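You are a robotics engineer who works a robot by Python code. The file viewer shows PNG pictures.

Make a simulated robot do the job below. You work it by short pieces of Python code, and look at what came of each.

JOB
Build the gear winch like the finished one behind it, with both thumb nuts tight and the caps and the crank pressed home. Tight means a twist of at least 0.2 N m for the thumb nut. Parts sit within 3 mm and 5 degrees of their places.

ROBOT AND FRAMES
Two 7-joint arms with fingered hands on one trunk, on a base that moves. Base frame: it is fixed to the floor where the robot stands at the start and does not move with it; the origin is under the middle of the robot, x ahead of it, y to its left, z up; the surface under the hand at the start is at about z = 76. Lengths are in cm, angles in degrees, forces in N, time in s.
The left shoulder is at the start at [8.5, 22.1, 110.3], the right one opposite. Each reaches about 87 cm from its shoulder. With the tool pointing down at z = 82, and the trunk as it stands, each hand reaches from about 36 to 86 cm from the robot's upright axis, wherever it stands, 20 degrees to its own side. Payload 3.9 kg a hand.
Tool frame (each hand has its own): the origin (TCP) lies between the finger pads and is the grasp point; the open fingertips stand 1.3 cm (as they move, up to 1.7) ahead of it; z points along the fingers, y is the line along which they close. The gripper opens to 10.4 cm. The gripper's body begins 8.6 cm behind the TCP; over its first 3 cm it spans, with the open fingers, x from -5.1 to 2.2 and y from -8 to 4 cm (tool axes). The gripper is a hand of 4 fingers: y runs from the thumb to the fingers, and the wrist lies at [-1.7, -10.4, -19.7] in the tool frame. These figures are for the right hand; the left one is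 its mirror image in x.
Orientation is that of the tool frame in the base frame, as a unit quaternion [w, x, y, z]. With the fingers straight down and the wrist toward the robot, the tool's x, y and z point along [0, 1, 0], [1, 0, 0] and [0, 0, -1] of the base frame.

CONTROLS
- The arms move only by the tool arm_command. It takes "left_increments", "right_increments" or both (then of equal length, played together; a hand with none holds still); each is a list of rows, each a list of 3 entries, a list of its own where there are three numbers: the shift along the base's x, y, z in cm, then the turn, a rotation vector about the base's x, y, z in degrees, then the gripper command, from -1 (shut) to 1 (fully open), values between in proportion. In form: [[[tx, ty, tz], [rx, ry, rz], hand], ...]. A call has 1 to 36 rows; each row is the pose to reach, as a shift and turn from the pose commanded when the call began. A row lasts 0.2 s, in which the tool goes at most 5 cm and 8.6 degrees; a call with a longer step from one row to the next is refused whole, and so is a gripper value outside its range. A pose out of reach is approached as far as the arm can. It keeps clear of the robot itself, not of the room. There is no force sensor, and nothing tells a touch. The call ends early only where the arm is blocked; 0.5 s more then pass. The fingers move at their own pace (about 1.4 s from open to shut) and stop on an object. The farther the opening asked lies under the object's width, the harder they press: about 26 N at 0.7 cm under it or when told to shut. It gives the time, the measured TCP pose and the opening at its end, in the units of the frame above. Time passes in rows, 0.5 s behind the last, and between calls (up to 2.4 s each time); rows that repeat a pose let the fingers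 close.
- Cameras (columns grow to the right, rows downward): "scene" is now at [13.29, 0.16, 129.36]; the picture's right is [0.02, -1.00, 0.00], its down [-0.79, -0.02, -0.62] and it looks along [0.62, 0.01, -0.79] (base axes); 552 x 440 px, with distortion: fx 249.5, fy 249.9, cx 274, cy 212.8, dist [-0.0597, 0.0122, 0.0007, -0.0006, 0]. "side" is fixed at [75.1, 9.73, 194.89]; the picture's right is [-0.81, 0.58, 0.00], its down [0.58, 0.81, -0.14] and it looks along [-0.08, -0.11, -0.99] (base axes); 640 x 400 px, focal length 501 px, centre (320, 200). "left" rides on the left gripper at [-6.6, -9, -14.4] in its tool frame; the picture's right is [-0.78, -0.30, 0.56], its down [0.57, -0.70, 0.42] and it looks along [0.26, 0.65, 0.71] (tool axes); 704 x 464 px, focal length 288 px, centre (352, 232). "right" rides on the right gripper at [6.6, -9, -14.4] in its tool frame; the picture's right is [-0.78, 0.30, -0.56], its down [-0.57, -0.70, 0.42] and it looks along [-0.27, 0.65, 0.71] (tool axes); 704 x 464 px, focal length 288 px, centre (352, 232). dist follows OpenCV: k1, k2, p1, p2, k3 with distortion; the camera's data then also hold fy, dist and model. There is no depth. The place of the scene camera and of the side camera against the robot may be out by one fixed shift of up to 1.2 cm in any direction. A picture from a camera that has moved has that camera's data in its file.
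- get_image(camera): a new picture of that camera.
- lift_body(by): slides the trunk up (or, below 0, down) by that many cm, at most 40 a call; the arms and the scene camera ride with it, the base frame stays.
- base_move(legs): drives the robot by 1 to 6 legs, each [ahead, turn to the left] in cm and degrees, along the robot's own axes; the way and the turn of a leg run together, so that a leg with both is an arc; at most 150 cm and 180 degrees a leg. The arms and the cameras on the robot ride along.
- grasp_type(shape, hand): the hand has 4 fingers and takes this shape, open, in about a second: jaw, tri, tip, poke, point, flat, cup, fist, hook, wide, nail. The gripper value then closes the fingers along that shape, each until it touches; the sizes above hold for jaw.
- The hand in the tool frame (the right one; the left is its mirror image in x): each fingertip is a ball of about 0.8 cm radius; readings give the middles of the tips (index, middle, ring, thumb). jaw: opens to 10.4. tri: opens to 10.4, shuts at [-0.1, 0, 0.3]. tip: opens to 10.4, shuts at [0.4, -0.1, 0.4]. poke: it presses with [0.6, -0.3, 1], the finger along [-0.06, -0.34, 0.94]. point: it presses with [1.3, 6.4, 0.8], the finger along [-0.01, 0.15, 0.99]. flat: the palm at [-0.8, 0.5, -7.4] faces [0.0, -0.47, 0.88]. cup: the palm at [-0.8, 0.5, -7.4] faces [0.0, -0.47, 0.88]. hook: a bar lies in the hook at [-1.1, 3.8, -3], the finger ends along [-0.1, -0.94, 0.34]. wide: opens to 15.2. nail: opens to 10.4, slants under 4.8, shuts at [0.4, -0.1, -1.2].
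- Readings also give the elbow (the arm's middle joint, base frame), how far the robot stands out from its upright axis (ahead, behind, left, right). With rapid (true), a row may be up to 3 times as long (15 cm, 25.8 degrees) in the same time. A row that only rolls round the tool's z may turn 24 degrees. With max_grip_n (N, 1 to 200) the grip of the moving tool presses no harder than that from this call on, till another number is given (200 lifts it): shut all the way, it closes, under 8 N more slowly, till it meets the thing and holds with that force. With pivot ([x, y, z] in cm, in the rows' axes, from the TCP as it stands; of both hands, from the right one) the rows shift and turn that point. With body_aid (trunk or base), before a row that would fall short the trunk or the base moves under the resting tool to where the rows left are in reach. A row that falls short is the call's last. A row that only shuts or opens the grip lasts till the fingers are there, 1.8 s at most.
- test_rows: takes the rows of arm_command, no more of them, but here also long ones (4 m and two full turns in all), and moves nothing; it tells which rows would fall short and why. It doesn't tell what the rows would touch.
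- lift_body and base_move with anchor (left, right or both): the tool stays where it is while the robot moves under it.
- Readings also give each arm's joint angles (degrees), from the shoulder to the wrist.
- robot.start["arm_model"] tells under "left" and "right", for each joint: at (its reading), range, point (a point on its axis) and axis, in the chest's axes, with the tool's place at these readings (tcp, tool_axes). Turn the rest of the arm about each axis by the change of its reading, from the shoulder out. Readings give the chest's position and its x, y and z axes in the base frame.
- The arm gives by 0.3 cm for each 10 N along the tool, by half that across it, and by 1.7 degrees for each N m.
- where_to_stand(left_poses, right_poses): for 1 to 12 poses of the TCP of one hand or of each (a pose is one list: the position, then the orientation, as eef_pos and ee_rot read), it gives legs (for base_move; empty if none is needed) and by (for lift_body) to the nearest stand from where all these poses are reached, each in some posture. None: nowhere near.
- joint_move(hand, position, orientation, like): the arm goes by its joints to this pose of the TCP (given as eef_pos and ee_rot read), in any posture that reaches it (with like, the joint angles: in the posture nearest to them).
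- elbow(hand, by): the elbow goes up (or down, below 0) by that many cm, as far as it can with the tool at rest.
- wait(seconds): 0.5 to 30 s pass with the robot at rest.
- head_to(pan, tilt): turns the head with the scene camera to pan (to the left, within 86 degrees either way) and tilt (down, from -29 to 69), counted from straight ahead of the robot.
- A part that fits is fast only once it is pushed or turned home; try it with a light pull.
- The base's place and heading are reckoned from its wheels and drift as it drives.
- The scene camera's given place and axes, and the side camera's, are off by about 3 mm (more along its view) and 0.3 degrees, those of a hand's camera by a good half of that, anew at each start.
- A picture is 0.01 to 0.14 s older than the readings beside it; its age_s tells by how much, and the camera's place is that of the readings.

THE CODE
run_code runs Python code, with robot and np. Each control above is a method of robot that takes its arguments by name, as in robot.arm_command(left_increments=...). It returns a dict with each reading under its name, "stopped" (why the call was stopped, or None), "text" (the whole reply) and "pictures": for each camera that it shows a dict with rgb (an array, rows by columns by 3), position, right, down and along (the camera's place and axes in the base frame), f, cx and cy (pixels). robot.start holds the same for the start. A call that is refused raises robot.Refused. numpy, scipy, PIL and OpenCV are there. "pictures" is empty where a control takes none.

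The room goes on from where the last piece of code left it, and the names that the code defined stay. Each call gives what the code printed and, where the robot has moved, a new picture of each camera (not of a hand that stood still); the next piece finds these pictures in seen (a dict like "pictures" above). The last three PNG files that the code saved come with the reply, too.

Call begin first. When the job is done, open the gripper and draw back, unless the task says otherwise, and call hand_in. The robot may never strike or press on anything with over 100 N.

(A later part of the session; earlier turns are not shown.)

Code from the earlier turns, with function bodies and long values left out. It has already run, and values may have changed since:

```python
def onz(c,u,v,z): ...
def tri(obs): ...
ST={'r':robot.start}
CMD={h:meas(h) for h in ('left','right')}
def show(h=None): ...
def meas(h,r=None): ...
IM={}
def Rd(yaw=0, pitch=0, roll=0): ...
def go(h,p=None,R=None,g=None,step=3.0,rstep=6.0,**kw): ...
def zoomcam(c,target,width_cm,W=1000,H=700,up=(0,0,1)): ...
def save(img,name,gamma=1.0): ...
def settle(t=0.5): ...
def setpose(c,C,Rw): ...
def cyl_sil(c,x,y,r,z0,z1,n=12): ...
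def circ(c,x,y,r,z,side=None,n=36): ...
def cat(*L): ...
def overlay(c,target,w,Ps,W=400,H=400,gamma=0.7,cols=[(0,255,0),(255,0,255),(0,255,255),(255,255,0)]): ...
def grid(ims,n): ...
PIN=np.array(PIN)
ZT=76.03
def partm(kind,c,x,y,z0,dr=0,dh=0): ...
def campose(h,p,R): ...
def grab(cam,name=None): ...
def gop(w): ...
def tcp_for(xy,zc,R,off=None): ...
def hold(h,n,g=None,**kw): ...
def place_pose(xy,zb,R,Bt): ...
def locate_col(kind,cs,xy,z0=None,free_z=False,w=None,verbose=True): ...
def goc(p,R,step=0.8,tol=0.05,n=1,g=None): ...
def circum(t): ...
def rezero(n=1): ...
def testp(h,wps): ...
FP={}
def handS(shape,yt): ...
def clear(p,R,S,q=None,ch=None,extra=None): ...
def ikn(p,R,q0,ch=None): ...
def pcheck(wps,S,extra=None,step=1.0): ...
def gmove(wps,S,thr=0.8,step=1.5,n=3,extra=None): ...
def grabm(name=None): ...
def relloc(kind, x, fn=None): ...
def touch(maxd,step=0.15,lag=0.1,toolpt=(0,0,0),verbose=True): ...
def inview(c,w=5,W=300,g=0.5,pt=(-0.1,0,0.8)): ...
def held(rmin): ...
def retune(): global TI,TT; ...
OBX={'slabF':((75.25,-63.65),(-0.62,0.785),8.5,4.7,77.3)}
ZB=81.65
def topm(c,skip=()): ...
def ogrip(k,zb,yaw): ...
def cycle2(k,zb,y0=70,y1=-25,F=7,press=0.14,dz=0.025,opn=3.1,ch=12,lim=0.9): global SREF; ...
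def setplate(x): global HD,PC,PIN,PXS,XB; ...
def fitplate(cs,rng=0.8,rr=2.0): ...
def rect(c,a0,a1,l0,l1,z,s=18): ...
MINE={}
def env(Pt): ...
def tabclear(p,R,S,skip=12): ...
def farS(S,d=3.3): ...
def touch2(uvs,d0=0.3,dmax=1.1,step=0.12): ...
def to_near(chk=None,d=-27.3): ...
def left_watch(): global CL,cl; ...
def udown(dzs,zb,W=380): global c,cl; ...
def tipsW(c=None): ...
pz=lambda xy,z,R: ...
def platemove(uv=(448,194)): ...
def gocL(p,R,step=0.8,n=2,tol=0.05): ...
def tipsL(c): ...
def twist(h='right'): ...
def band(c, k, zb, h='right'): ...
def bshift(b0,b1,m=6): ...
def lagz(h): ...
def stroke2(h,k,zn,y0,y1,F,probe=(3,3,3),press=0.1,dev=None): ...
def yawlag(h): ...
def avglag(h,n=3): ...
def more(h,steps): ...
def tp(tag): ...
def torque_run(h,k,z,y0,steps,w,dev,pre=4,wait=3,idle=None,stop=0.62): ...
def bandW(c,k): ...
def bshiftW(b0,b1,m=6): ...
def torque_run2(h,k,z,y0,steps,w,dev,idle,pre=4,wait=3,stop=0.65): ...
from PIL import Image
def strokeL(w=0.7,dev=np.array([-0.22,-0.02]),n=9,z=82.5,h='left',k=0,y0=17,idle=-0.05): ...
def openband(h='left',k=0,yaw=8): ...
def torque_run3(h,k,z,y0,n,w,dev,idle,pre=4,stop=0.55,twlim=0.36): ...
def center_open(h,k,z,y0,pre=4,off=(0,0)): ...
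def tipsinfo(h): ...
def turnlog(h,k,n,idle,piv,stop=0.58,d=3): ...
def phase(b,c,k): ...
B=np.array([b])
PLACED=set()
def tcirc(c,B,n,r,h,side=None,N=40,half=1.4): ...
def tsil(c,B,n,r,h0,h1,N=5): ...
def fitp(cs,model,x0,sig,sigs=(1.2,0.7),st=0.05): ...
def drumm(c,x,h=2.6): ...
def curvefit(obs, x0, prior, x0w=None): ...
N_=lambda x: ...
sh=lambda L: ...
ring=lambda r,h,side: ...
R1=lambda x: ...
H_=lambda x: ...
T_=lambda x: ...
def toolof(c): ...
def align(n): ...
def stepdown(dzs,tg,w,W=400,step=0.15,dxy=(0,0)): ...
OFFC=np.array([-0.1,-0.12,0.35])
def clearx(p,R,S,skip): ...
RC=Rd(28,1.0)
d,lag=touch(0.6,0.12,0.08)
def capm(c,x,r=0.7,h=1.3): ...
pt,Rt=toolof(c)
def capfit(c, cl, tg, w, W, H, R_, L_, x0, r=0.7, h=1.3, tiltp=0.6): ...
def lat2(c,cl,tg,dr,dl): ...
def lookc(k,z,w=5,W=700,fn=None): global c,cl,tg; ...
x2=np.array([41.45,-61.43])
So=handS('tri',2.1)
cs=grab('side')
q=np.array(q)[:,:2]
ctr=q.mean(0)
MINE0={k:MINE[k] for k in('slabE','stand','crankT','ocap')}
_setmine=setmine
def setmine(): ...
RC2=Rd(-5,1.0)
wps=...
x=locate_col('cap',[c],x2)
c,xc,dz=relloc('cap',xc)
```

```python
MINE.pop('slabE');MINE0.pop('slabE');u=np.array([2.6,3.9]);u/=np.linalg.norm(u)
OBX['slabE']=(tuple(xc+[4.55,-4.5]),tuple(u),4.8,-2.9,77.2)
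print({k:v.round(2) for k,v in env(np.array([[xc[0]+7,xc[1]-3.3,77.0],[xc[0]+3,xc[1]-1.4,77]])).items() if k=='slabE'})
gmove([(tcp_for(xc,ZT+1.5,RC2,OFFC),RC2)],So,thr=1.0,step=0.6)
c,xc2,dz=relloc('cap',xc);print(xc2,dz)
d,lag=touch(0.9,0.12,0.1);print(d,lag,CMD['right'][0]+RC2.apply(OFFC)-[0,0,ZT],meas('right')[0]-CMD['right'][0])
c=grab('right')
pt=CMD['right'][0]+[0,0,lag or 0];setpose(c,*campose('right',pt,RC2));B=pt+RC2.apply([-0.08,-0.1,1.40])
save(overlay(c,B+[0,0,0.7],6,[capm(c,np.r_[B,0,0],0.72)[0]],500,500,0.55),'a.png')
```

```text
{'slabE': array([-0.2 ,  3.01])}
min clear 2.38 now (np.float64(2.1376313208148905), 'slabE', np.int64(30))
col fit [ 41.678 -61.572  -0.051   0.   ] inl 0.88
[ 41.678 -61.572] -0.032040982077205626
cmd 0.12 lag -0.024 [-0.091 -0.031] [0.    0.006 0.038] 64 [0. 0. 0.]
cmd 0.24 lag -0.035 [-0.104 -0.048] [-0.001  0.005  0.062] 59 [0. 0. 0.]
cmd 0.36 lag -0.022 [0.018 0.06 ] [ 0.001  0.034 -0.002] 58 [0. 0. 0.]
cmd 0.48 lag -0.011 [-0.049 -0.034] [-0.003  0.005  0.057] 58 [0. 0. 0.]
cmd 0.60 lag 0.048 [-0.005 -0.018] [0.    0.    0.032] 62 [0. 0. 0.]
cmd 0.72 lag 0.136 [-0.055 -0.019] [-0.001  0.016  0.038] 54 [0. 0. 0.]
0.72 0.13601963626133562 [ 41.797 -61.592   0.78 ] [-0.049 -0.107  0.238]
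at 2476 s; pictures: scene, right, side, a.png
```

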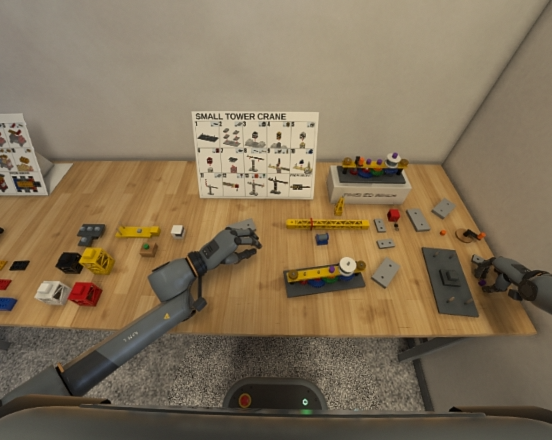

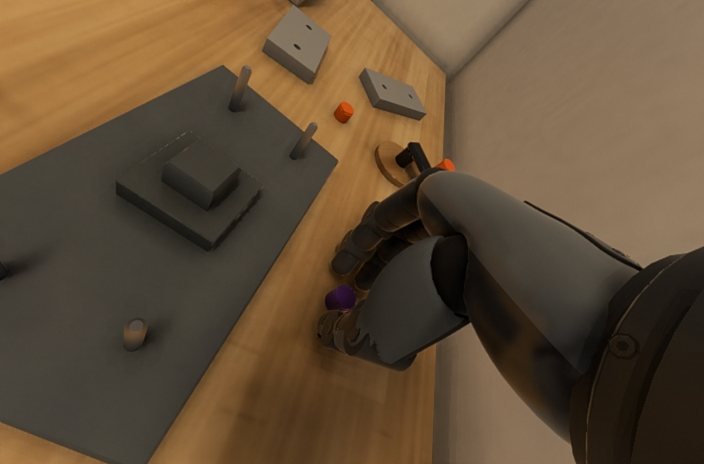

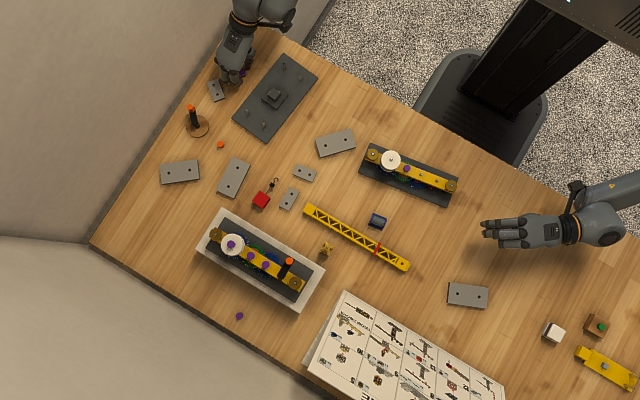

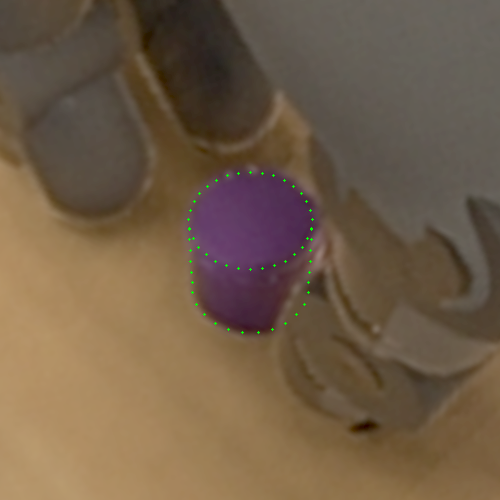

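```python
hold('right',1,-1,max_grip_n=4);r=hold('right',4);print(r['right_opening'],r['right_fingertips'],circum(r['right_fingertips']))
c1=grab('right')
go('right',CMD['right'][0]+[0,0,0.5],step=0.17);go('right',CMD['right'][0]+[0,0,1.2],step=0.6);r=ST['r'];print(r['right_opening'],r['right_fingertips'],circum(r['right_fingertips']))
c=grab('right')
def handcap(c,w=6,W=450):
    p,R=c['cmd'];t=dict(c);setpose(t,*campose('right',p,R));B=p+R.apply([-0.08,-0.1,1.40]);return overlay(t,B+[0,0,0.7],w,[capm(t,np.r_[B,0,0],0.72)[0]],W,W,0.55)
save(np.hstack([handcap(c1),handcap(c)]),'a.png')
```

```text
0.4 [[0.79, 0.89, 0.32], [-1.09, 0.83, 0.33], [-2.99, -0.59, -6.09], [-0.01, -1.37, 0.27]] (array([-0.121, -0.059]), np.float64(1.3154286812596985))
0.39 [[0.79, 0.89, 0.32], [-1.09, 0.83, 0.33], [-2.99, -0.59, -6.09], [-0.01, -1.37, 0.27]] (array([-0.121, -0.059]), np.float64(1.3154286812596985))
at 2480 s; pictures: scene, right, side, a.png
```

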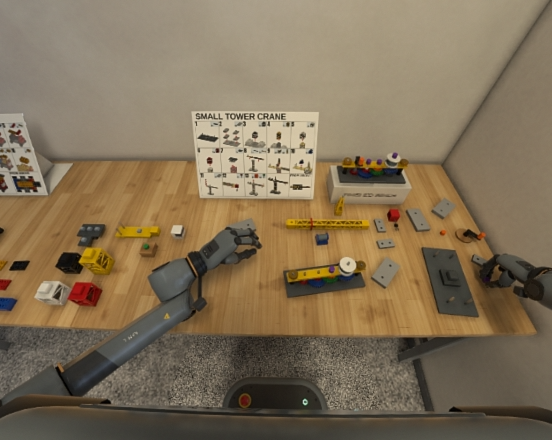

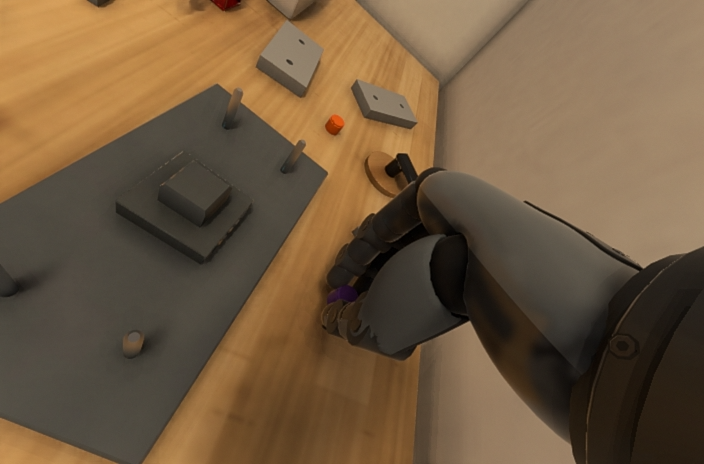

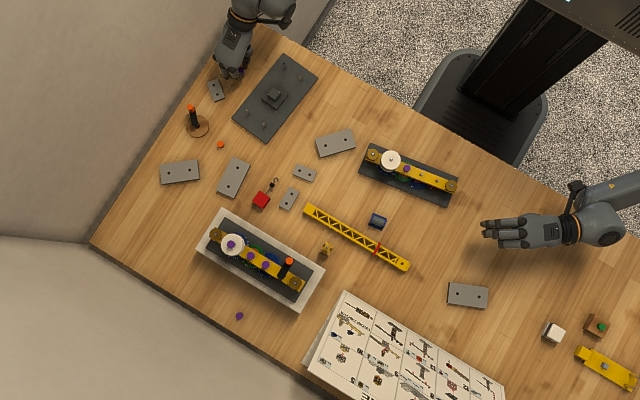

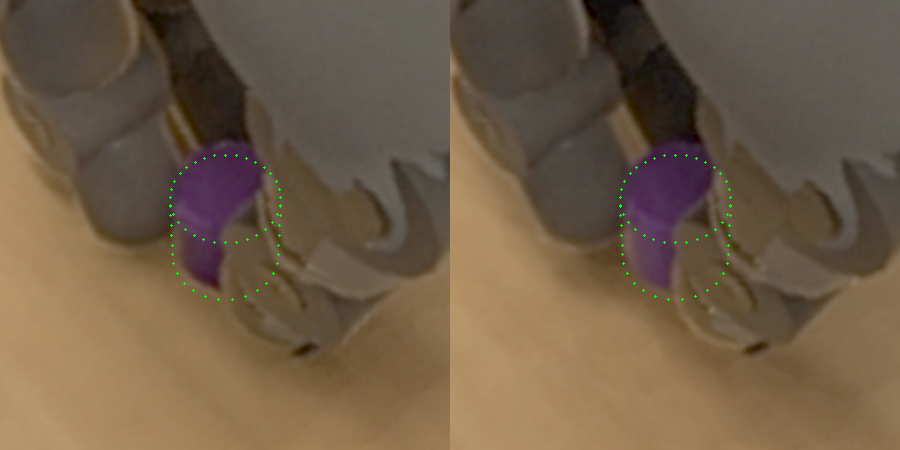

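```python
S=handS('tri',1.5);BC=np.array([-0.1,-0.08,1.38]);RC3=Rd(22,1.0)
p0=CMD['right'][0];gmove([(np.r_[p0[:2],85.5],RC2)],S,thr=0.8,step=1.0,n=10);held(1.15)
gmove([(np.r_[44,-45,87.],Rd(2,1))],S,thr=1.0,step=1.0,n=10);held(1.15)
gmove([(np.r_[46,-28,89.5],Rd(12,1))],S,thr=1.0,step=1.0,n=10);held(1.15)
gmove([(place_pose(PIN[2],88.0,RC3,BC),RC3)],S,thr=0.8,step=1.0,n=10);held(1.15)
retune();rezero();show('right')
c=goc(place_pose(PIN[2],84.6,RC3,BC),RC3,step=0.6);c=goc(place_pose(PIN[2],83.4,RC3,BC),RC3,step=0.5);held(1.15)
lookc(2,83.4)
```

```text
min clear 3.27 now (np.float64(6.124426277967527), 'rwall', np.int64(90))
r 1.38 min clear 4.95 now (np.float64(6.479001922919622), 'cpins', np.int64(32))
r 1.35 min clear 5.80 now (np.float64(5.767028913768214), 'nut5', np.int64(21))
r 1.38 min clear 2.70 now (np.float64(5.663639515978504), 'pin2', np.int64(10))
r 1.32 loc right inl 212 / 247 tcp dev [-0.284 -0.017  0.139] rot [-0.156 -0.045 -0.487]
heading 25.054291622074594
loc right inl 208 / 245 tcp dev [-0.391  0.046  0.021] rot [-0.15   0.111  0.015]
right pos [ 42.921 -11.895  89.51 ] dev [ 0.391 -0.046 -0.021] drot [ 0.15  -0.111 -0.015] open 0.38 elbow [28.75, -35.48, 106.78] j [5.8, 52.8, -47.5, 135.0, 10.9, -65.2, 46.1]
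loc right inl 233 / 272 tcp dev [-0.015  0.081 -0.083] rot [0.184 0.121 0.045]
loc right inl 216 / 251 tcp dev [-0.038  0.026 -0.083] rot [0.304 0.11  0.049]
loc right inl 212 / 253 tcp dev [ 0.022 -0.006 -0.074] rot [0.276 0.119 0.034]
loc right inl 220 / 260 tcp dev [ 0.056 -0.01  -0.058] rot [0.355 0.122 0.071]
r 1.35 dev [-0.03 -0.04  0.07] tcp [ 42.76 -11.85  84.92] 0.48 [[0.84, 0.9, 0.36], [-1.09, 0.83, 0.33], [0.0, -1.43, 0.3]]
at 2498 s; pictures: scene, right, side, a.png
```

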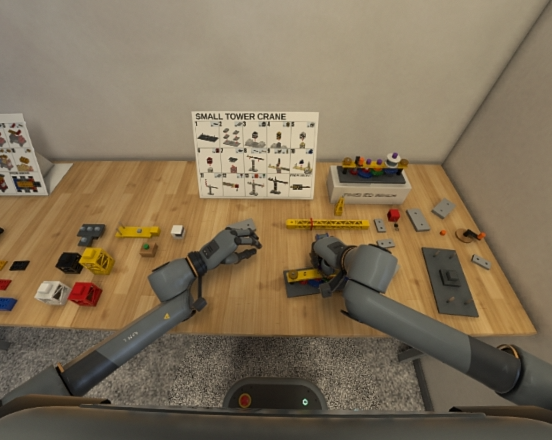

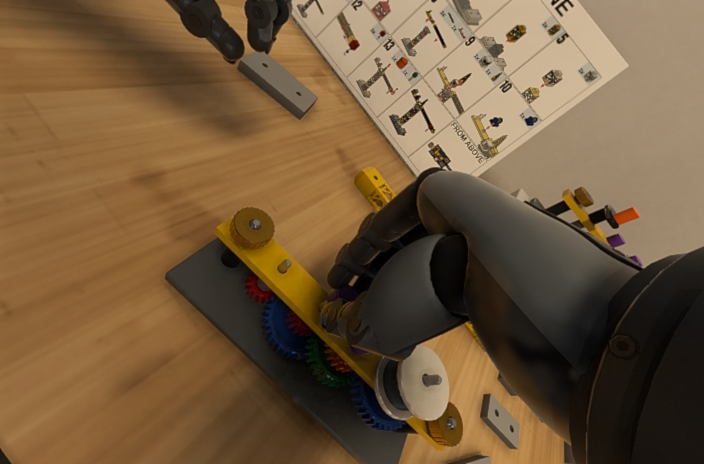

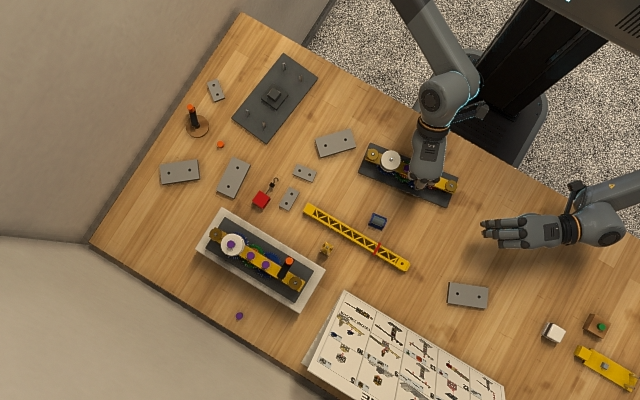

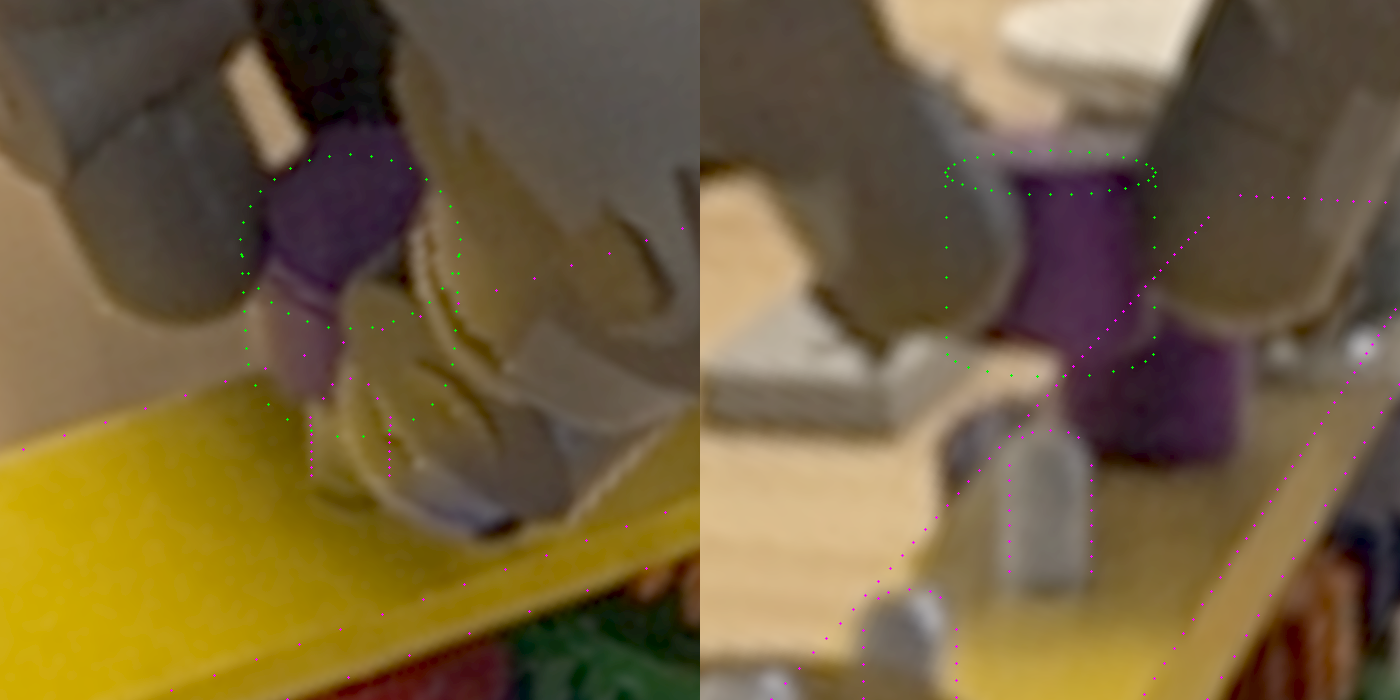

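```python
go('right',CMD['right'][0]+[-0.05,0.11,-0.55],step=0.2)
lookc(2,83.0)
```

```text
dev [-0.02 -0.04  0.08] tcp [ 42.71 -11.75  84.38] 0.48 [[0.84, 0.9, 0.36], [-1.09, 0.83, 0.33], [0.0, -1.43, 0.3]]
at 2499 s; pictures: scene, right, side, a.png
```

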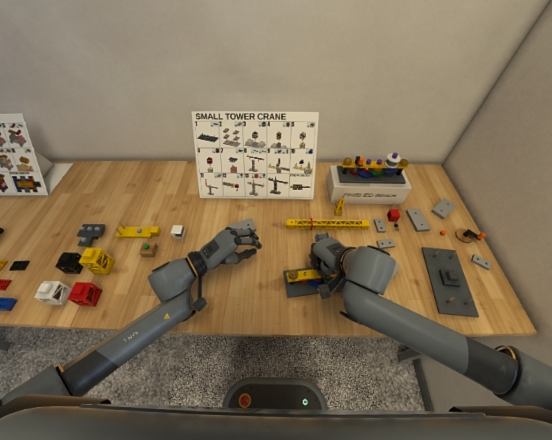

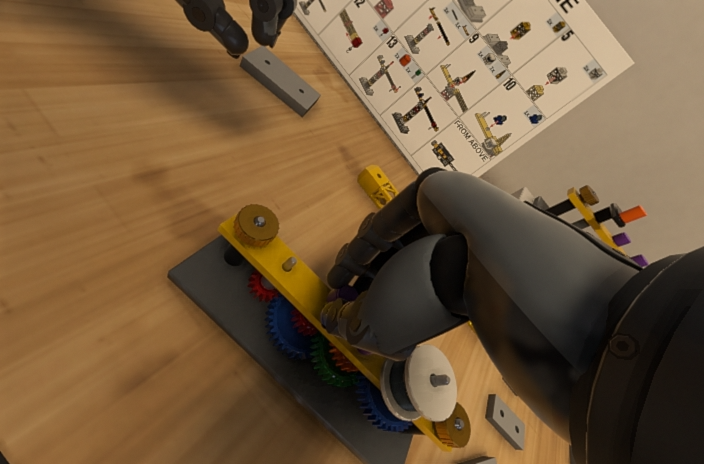

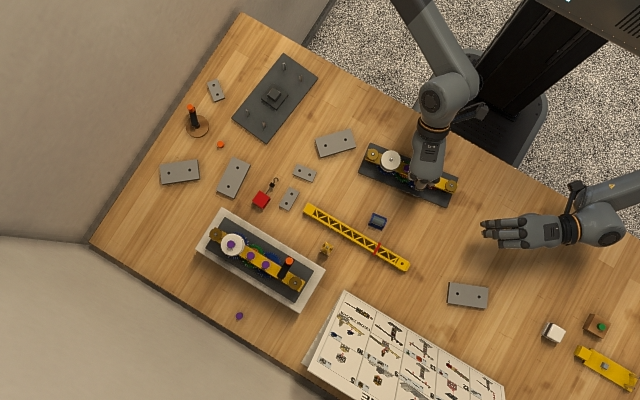

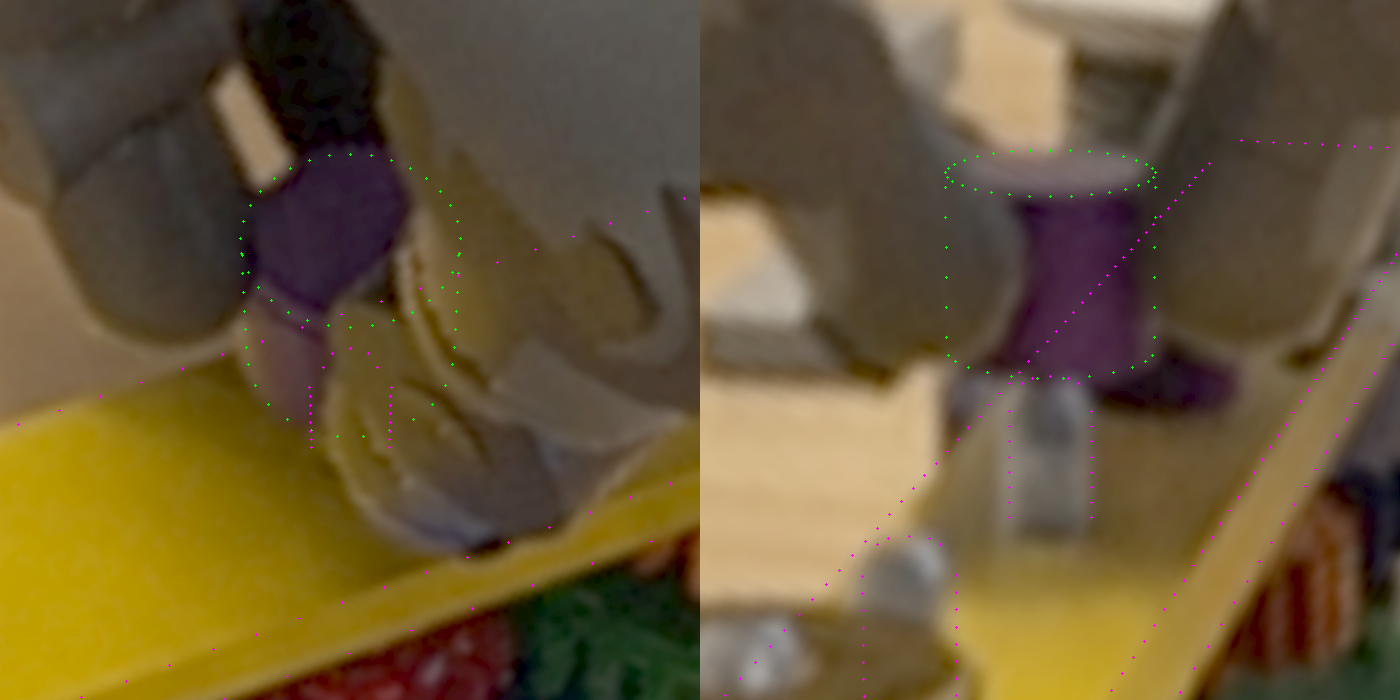

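```python
c,cl=stepdown([0.35,0.6,0.85],np.r_[PIN[2,:2],82.8],4.5,step=0.13)
```

```text
0.35 dev [-0.01  0.02 -0.08] 0.49 [[0.84, 0.9, 0.36], [-1.09, 0.83, 0.33], [0.0, -1.43, 0.3]]
0.6 dev [-0.03  0.01  0.01] 0.49 [[0.84, 0.9, 0.36], [-1.09, 0.83, 0.33], [0.0, -1.43, 0.3]]
0.85 dev [-0.03  0.04  0.01] 0.32 [[0.84, 0.9, 0.36], [-1.09, 0.83, 0.33], [-0.1, -1.39, 0.42]]
at 2502 s; pictures: scene, right, side, a.png
```

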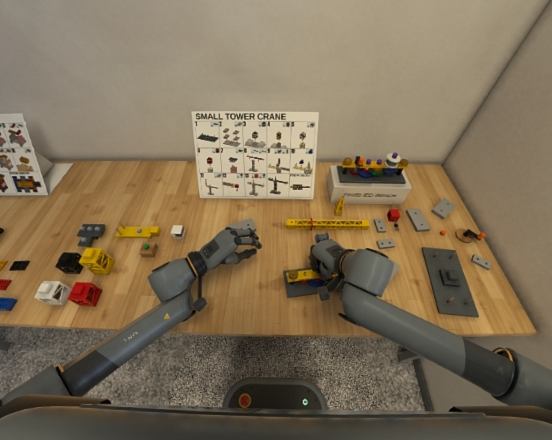

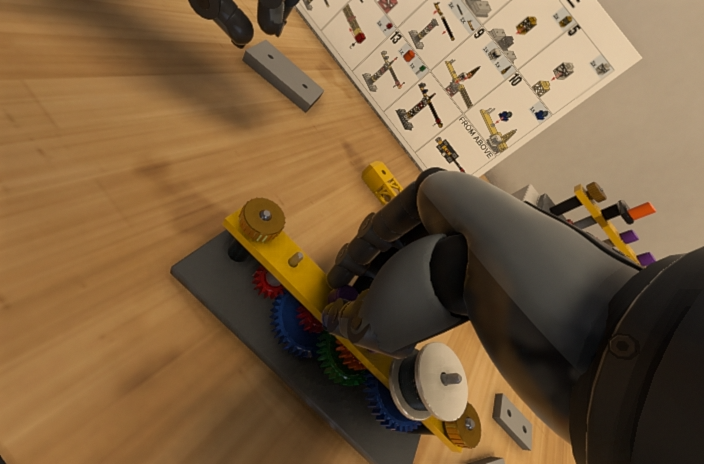

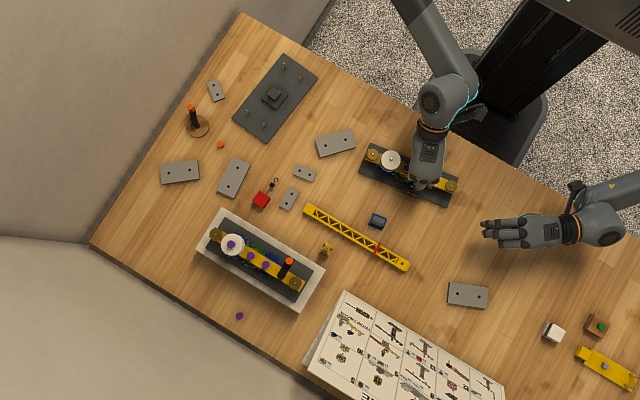

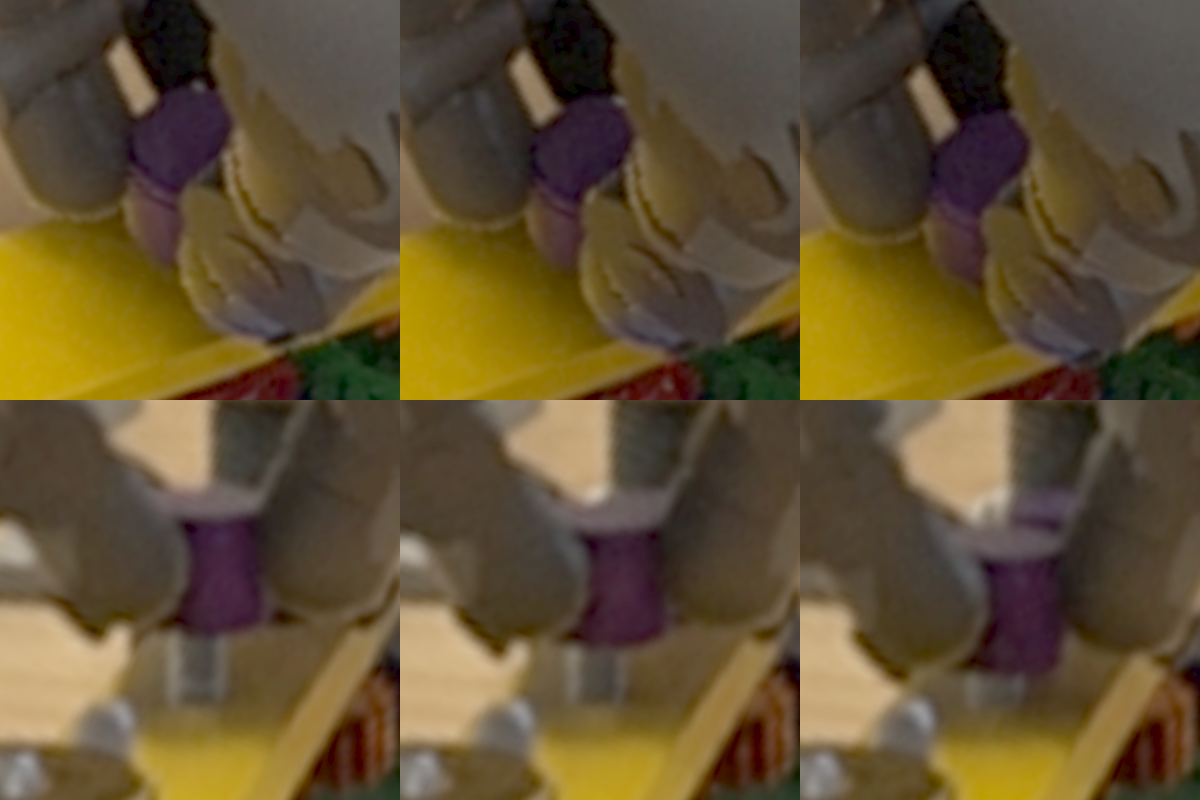

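```python
c,cl=stepdown([0.25,0.45,0.65],np.r_[PIN[2,:2],82.5],4.5,step=0.12)
im1=np.array(Image.open('a.png'))
hold('right',1,gop(2.4));hold('right',2);go('right',CMD['right'][0]+[0,0,1.2],step=0.4);go('right',CMD['right'][0]+[0,0,3.5],step=1.0)
FREE={1};PLACED.add('cap2');setmine()
lookc(2,ZB,7,650,fn=lambda cc:[np.vstack([capm(cc,np.r_[PIN[k,:2],ZB,0,0],0.74)[0] for k in(2,3)]),topm(cc)[0]]);save(im1,'b.png')
```

```text
0.25 dev [-0.02  0.04  0.02] 0.31 [[0.84, 0.9, 0.36], [-1.09, 0.83, 0.33], [-0.1, -1.39, 0.42]]
0.45 dev [ 0.01  0.05 -0.02] 0.34 [[0.84, 0.9, 0.36], [-1.09, 0.83, 0.33], [0.02, -1.37, 0.41]]
0.65 dev [0.01 0.04 0.11] 0.4 [[0.84, 0.9, 0.36], [-1.09, 0.83, 0.33], [0.09, -1.4, 0.32]]
dev [-0.04 -0.02  0.02] tcp [ 42.7  -11.72  87.52] 2.61 [[0.92, 2.0, 0.47], [-1.14, 2.07, 0.43], [0.0, -2.08, 0.31]]
at 2508 s; pictures: scene, right, side, a.png, b.png
```

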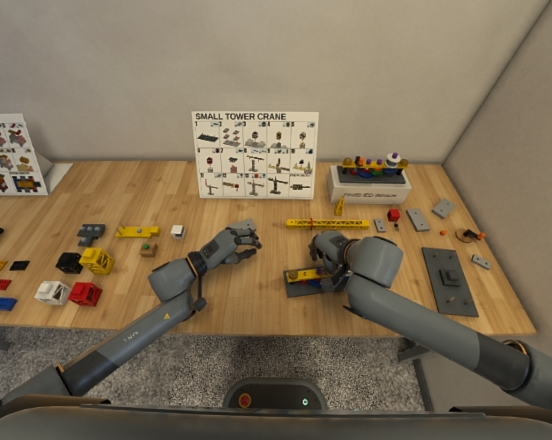

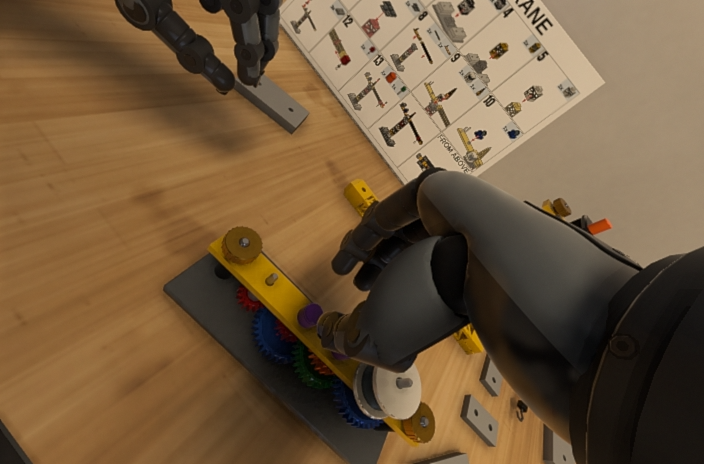

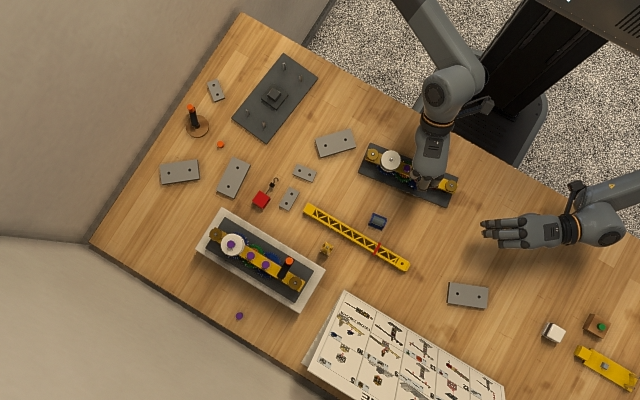

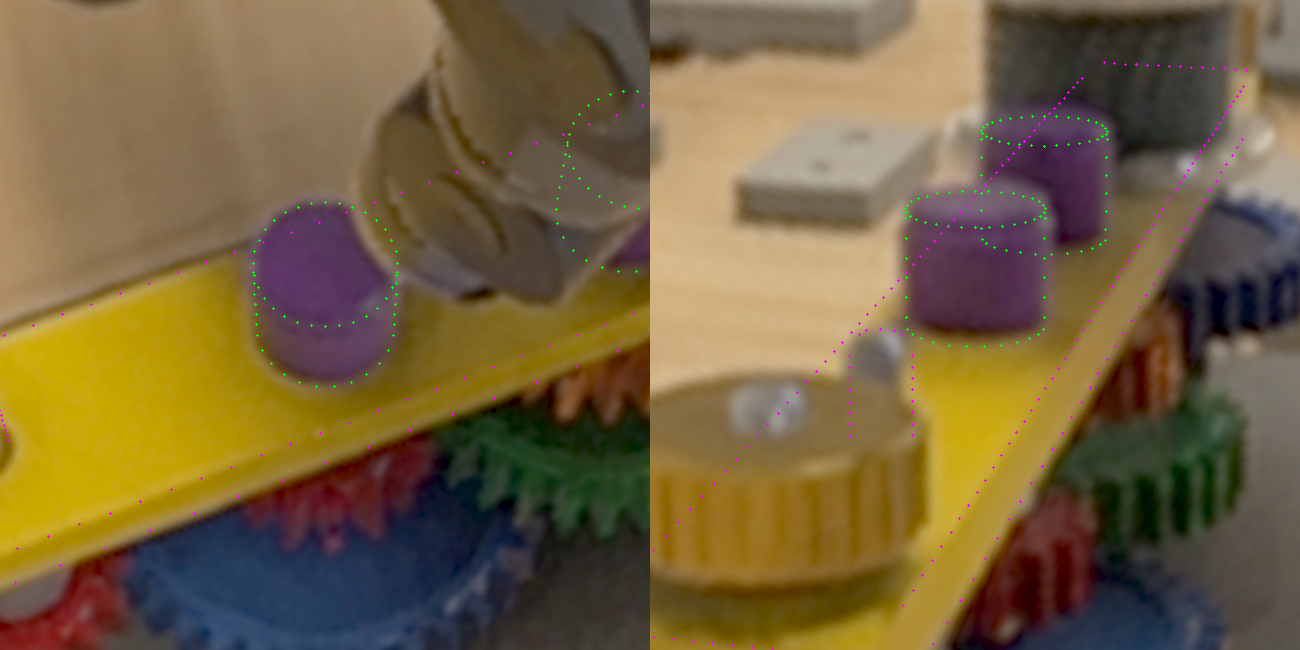

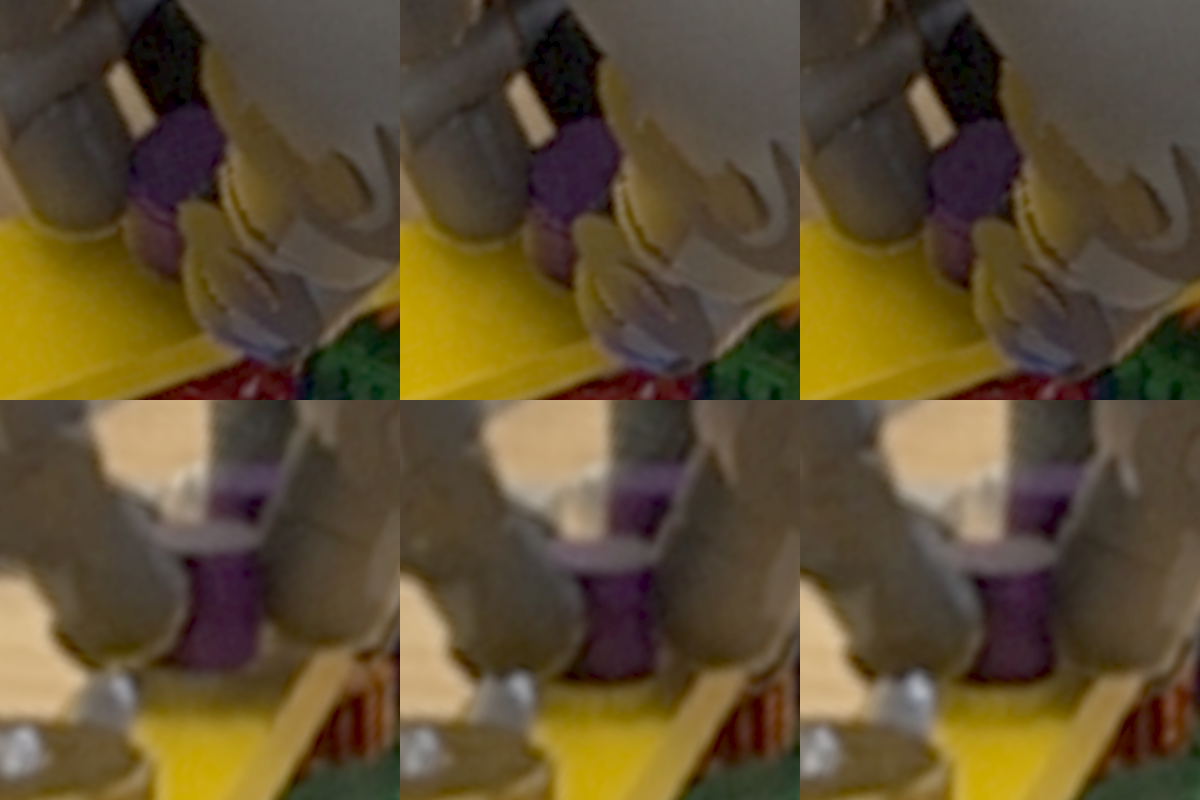

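```python
So=handS('tri',2.1);MINE0['crankT']=MINE['crankT']=(np.array([57.3,-65.5]),3.2,76,83)
V=[(np.r_[48,-63,85.5],Rd(-45,1)),(np.r_[57,-60,88.5],Rd(-80,1)),(np.r_[53,-66.5,88.],Rd(-10,1))]
wps=[(np.r_[44,-16,92.],RC3),(np.r_[47,-40,91.],Rd(-10,1)),(np.r_[48,-58,90.],Rd(-35,1)),V[0]]
pcheck(wps+V[1:],So);print(testp('right',wps+V[1:]))
gmove(wps,So,thr=1.5,step=2.5,n=6);settle()
CV=[grabm()];show('right')
gmove([(np.r_[51,-61,90.],Rd(-55,1)),V[1]],So,thr=1.5,step=2,n=6);settle();CV.append(grabm());show('right')
save(grid([overlay(cc,[57.5,-65.3,79],14,[],700,700,0.5) for cc in CV],2),'a.png')
```

```text
pcheck (0.79, 'mycrank', 21, 71, array([ 51.6, -61.8,  86.7])) ikerr 0.00 [  8.  69. -12.  68.  76. -42.  -7.]
every row is in reach
min clear 2.50 now (np.float64(2.182983332138872), 'mycrank', np.int64(19))
right pos [ 48.306 -62.906  85.42 ] dev [ 0.306  0.094 -0.08 ] drot [ 0.375 -0.049 -0.002] open 2.61 elbow [26.72, -41.67, 113.32] j [-8.0, 66.6, -10.8, 88.8, 31.0, -48.8, 63.4]
min clear 2.29 now (np.float64(2.174927752864954), 'mycrank', np.int64(32))
right pos [ 57.372 -60.09   88.38 ] dev [ 0.372 -0.09  -0.12 ] drot [ 0.031 -0.045  0.222] open 2.61 elbow [36.3, -31.67, 109.58] j [23.0, 52.2, -22.0, 70.2, 18.6, -79.7, 88.5]
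at 2519 s; pictures: scene, right, side, a.png
```

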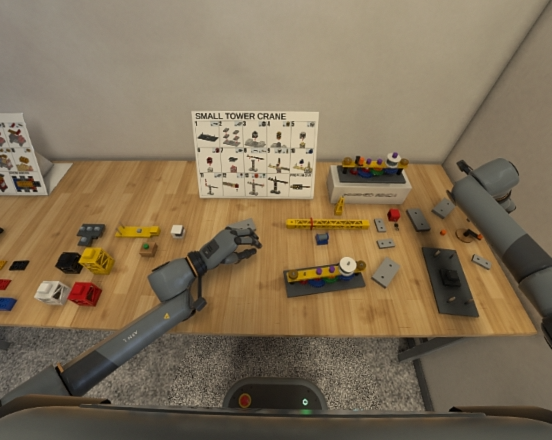

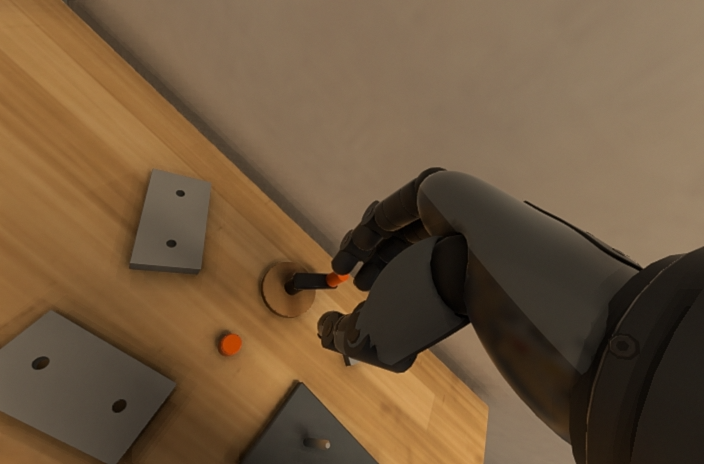

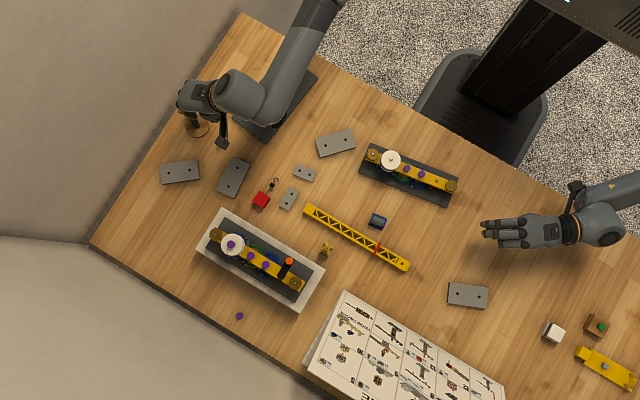

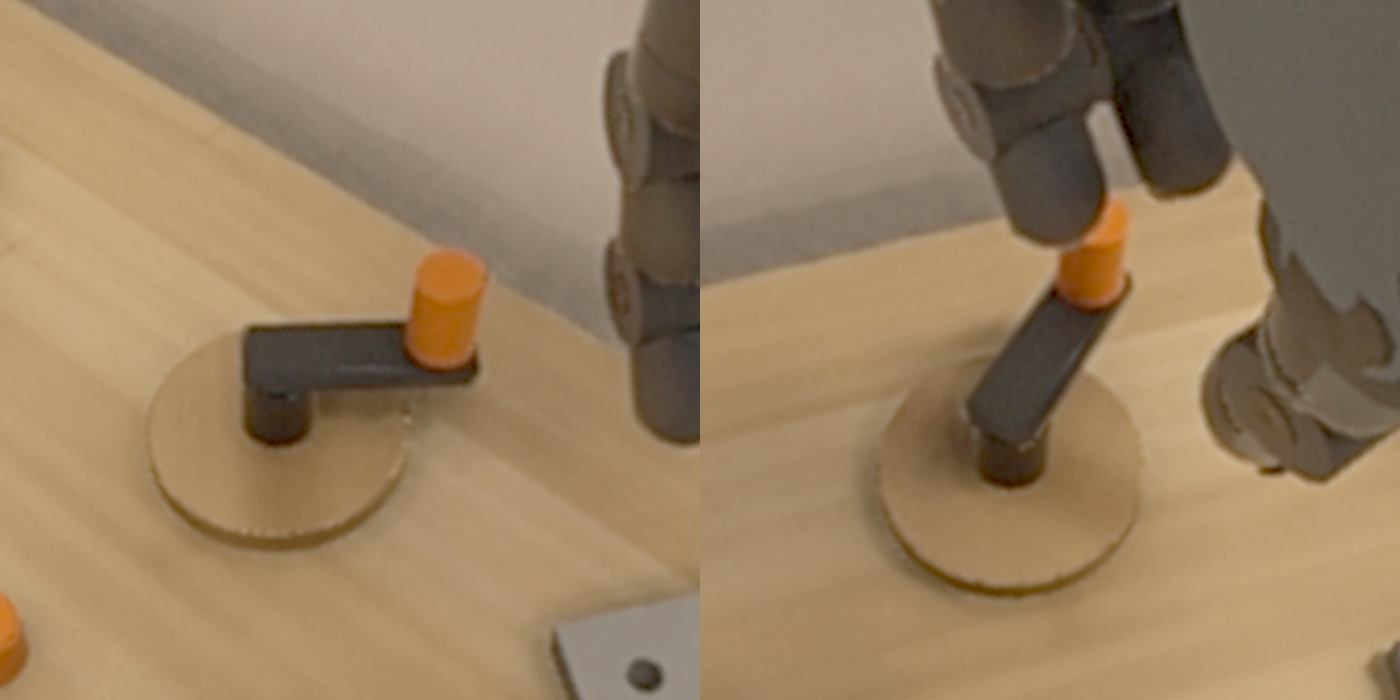

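```python
Z=[zoomcam(cc,[57.5,-65.3,79],14,700,700) for cc in CV]
P={}
for n,a,b in (('disc',(277,430),(1011,472)),('hubb',(279,421),(1012,460)),('c1',(247,327),(966,405)),('c2',(247,378),(1022,440)),('c3',(478,370),(1132,277)),('htop',(452,276),(1096,220)),('hbot',(441,343),(1090,283))):
    p,e=tri([(Z[0],*a),(Z[1],b[0]-700,b[1])]);P[n]=p;print(n,p.round(2),e)
d=P['hbot']-P['hubb'];print(np.linalg.norm(d[:2]),np.degrees(np.arctan2(d[1],d[0])),np.linalg.norm(P['c1']-P['c2']),np.linalg.norm(P['c3']-P['c2']))
for n,w in (('htop',73),('hubb',66),('disc',260)): print(n,w*np.linalg.norm(P[n]-Z[0]['position'])/Z[0]['f']/2)
print([k for k in IM.keys()][:80]);print(FP)
```

```text
disc [ 58.68 -64.27  76.38] [array([ 0.2, -0.3]), array([0.1, 0.4])]
hubb [ 58.62 -64.32  76.73] [array([ 0.8, -1.3]), array([0.4, 1.5])]
c1 [ 59.46 -64.44  79.09] [array([ 1.2, -1.9]), array([0.6, 2.3])]
c2 [ 58.63 -63.48  78.97] [array([ 0.1, -0.2]), array([0.1, 0.2])]
c3 [ 55.29 -66.64  78.84] [array([ 0.3, -0.5]), array([0.1, 0.5])]
htop [ 56.13 -66.68  80.97] [array([ 0.2, -0.3]), array([0.1, 0.3])]
hbot [ 56.22 -66.63  78.99] [array([ 0.5, -0.8]), array([0.2, 0.9])]
3.3429595972895907 -136.10400938273668 1.2774958608600397 4.594434256684551
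htop 0.6953866470688063
hubb 0.7039441593280182
disc 2.8005038140733918
['fw1', 'fw2', 'pl0', 'pl1', 'pl2', 'pl3', 'pl4', 'pl5', 'pl6', 'pl7', 'pl8', 'pl9', 'pl10', 'pl11', 'pl12', 'pl13', 'pl14', 'pl15', 'pl16', 'pl17', 'pl18', 'pl19', 'g1', 'L0', 'L1', 'r0', 'r1', 'r2', 'r3', 'r4', 'r5', 'r6', 'u1', 'u2', 'f0', 'l0', 'f1', 'l1', 's1', 'f2', 'f3', 'f4', 'f5', 'f6', 'sd_f', 'sc_f', 'pre_bar', 'modelnut']
{'red2': array([ 88.946, -54.234,  76.03 ]), 'white2': array([ 86.88 , -27.075,  77.067]), 'purple3': array([ 91.448, -31.829,  76.785]), 'nut2': array([ 88.888, -48.632,  76.03 ]), 'blue2': array([ 86.783, -61.475,  76.03 ]), 'green': array([ 81.459, -52.067,  76.03 ]), 'nut1': array([ 80.969, -62.878,  76.03 ]), 'post2': array([ 74.049, -49.972,  76.03 ]), 'sheet_tr': array([ 89.084, -14.299, 102.413]), 'sheet_foot': array([ 93.106, -14.605,  76.54 ]), 'box_rl': array([ 83.371, -20.282,  84.848]), 'box_rr': array([ 83.275, -46.852,  84.579]), 'lnut': array([ 78.043, -23.97 ,  91.478]), 'rnut': array([ 77.776, -43.057,  91.245]), 'dcap': array([ 77.728, -38.764,  94.253]), 'cap3': array([ 77.823, -34.593,  91.297]), 'cap2': array([ 77.779, -31.07 ,  91.399])}
at 2519 s; pictures: none, as the robot has not moved
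```

```python
xh=np.array([56.17,-66.66]);MINE.pop('crankT');MINE0.pop('crankT')
_env_old=env
def env(Pt):
    o=_env_old(Pt);o.pop('mycrank',None);return o
for yaw in (-30,-20,-10,-5,0):
    R=Rd(yaw,1);p=tcp_for(xh,80.1,R,OFFC);q,e=ikn(p,R,[10,60,-20,75,55,-50,20]);print(yaw,clearx(p,R,So,('table',)),clear(p,R,So,q),round(e,2),q.round())
RK=Rd(-12,1)
wps=[(np.r_[55,-61,89.],Rd(-45,1)),(tcp_for(xh,87,RK,OFFC),RK),(tcp_for(xh,83.3,RK,OFFC),RK)]
pcheck(wps,So);gmove(wps,So,thr=1.0,step=1.5,n=4);settle();show('right')
c=grabm();save(overlay(c,np.r_[xh+[1,1],79.5],10,[[P[k] for k in P]],700,700,0.5),'a.png')
```

```text
-30 (1.25, 'rwall', 40) (np.float64(1.2514024136683246), 'rwall', np.int64(40)) 0.0 [ 19.  55. -20.  53.  48. -36.  23.]
-20 (1.4, 'rwall', 40) (np.float64(1.4004198913153174), 'rwall', np.int64(40)) 0.01 [ 21.  56. -19.  50.  63. -35.   1.]
-10 (1.68, 'rwall', 40) (np.float64(1.6828125393299955), 'rwall', np.int64(40)) 0.01 [ 25.  54. -14.  42.  74. -40. -24.]
-5 (1.87, 'rwall', 40) (np.float64(1.6986966413675022), 'rwall', np.int64(90)) 0.02 [ 29.  53. -11.  36.  78. -43. -36.]
0 (1.74, 'rwall', 63) (np.float64(1.1353242059233795), 'rwall', np.int64(90)) 0.1 [ 36.  52. -11.  24.  83. -46. -51.]
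pcheck (1.62, 'rwall', 40, 71, array([ 56.3, -66.6,  83.7])) ikerr 0.00 [ 21.  61. -19.  53.  74. -39. -11.]
min clear 1.62 now (np.float64(1.3518231214382523), 'rwall', np.int64(40))
right pos [ 56.646 -66.837  83.68 ] dev [ 0.344 -0.251  0.028] drot [0.155 0.056 0.021] open 2.61 elbow [36.14, -34.42, 113.36] j [22.9, 60.5, -20.9, 50.1, 76.0, -38.8, -13.1]
at 2526 s; pictures: scene, right, side, a.png
```

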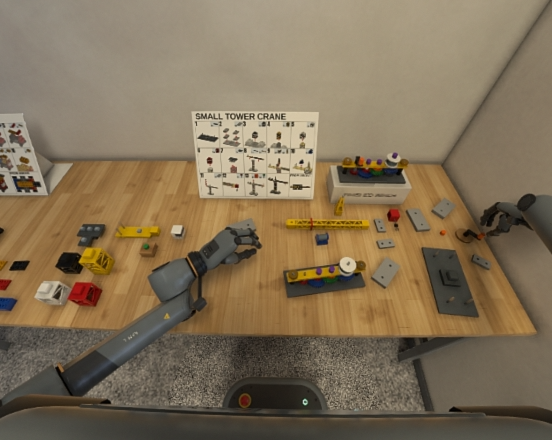

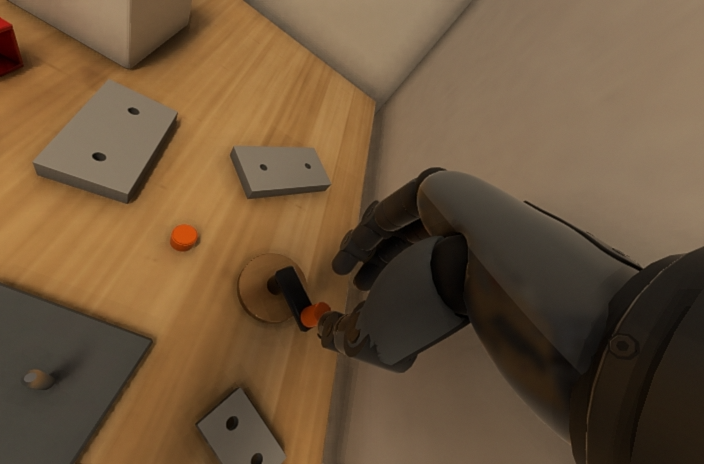

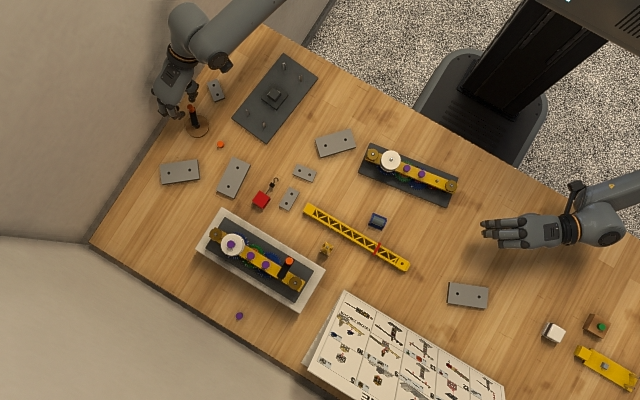

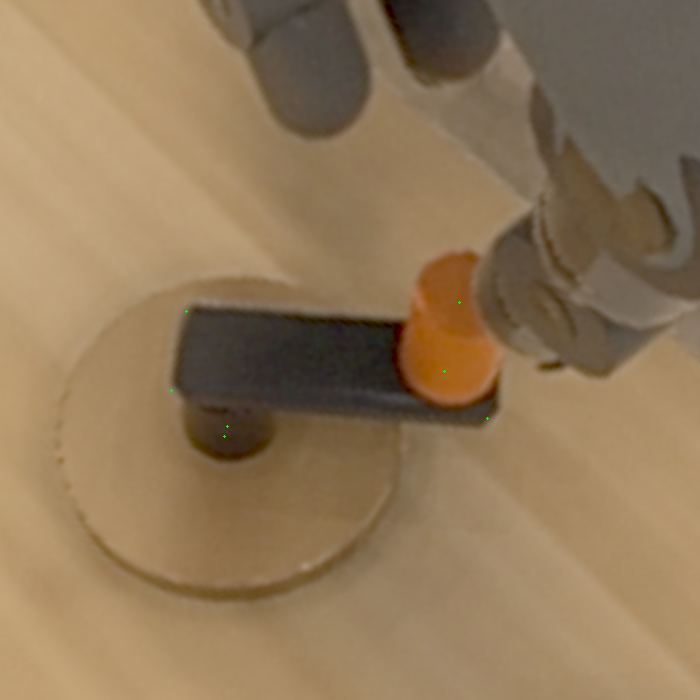

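```python
z=zoomcam(c,np.r_[xh+[1,1],79.5],10,700,700);a1=onz(z,465,297,81.0);a2=onz(z,450,360,79.0);print(a1,a2);xh=(a1[:2]+a2[:2])/2
CMD['right']=meas('right')
go('right',tcp_for(xh,81.8,RK,OFFC),RK,step=0.7);go('right',tcp_for(xh,80.25,RK,OFFC),RK,step=0.5);settle();show('right')
c=grabm();pm,Rm=meas('right');T=pm+Rm.apply(OFFC)
def cyl2(c,xy,r,z0,z1): return cat(circ(c,*xy,r,z1,None,32),circ(c,*xy,r,z0,'near',24),cyl_sil(c,*xy,r,z0,z1,6))[0]
save(overlay(c,np.r_[xh+[0.6,0.6],79.5],8,[cyl2(c,T[:2],0.7,79,81),cyl2(c,xh,0.7,79,81)],700,700,0.5),'a.png');print(T,xh)
```

```text
[ 56.113 -66.782  81.   ] [ 56.287 -66.831  79.   ]
right pos [ 56.221 -66.661  80.57 ] dev [-0.111  0.072 -0.032] drot [0.155 0.056 0.021] open 2.61 elbow [37.01, -32.87, 112.28] j [25.0, 56.6, -21.1, 43.3, 77.5, -36.7, -18.9]
[ 56.088 -66.734  80.218] [ 56.2   -66.806]
at 2528 s; pictures: scene, right, side, a.png
```

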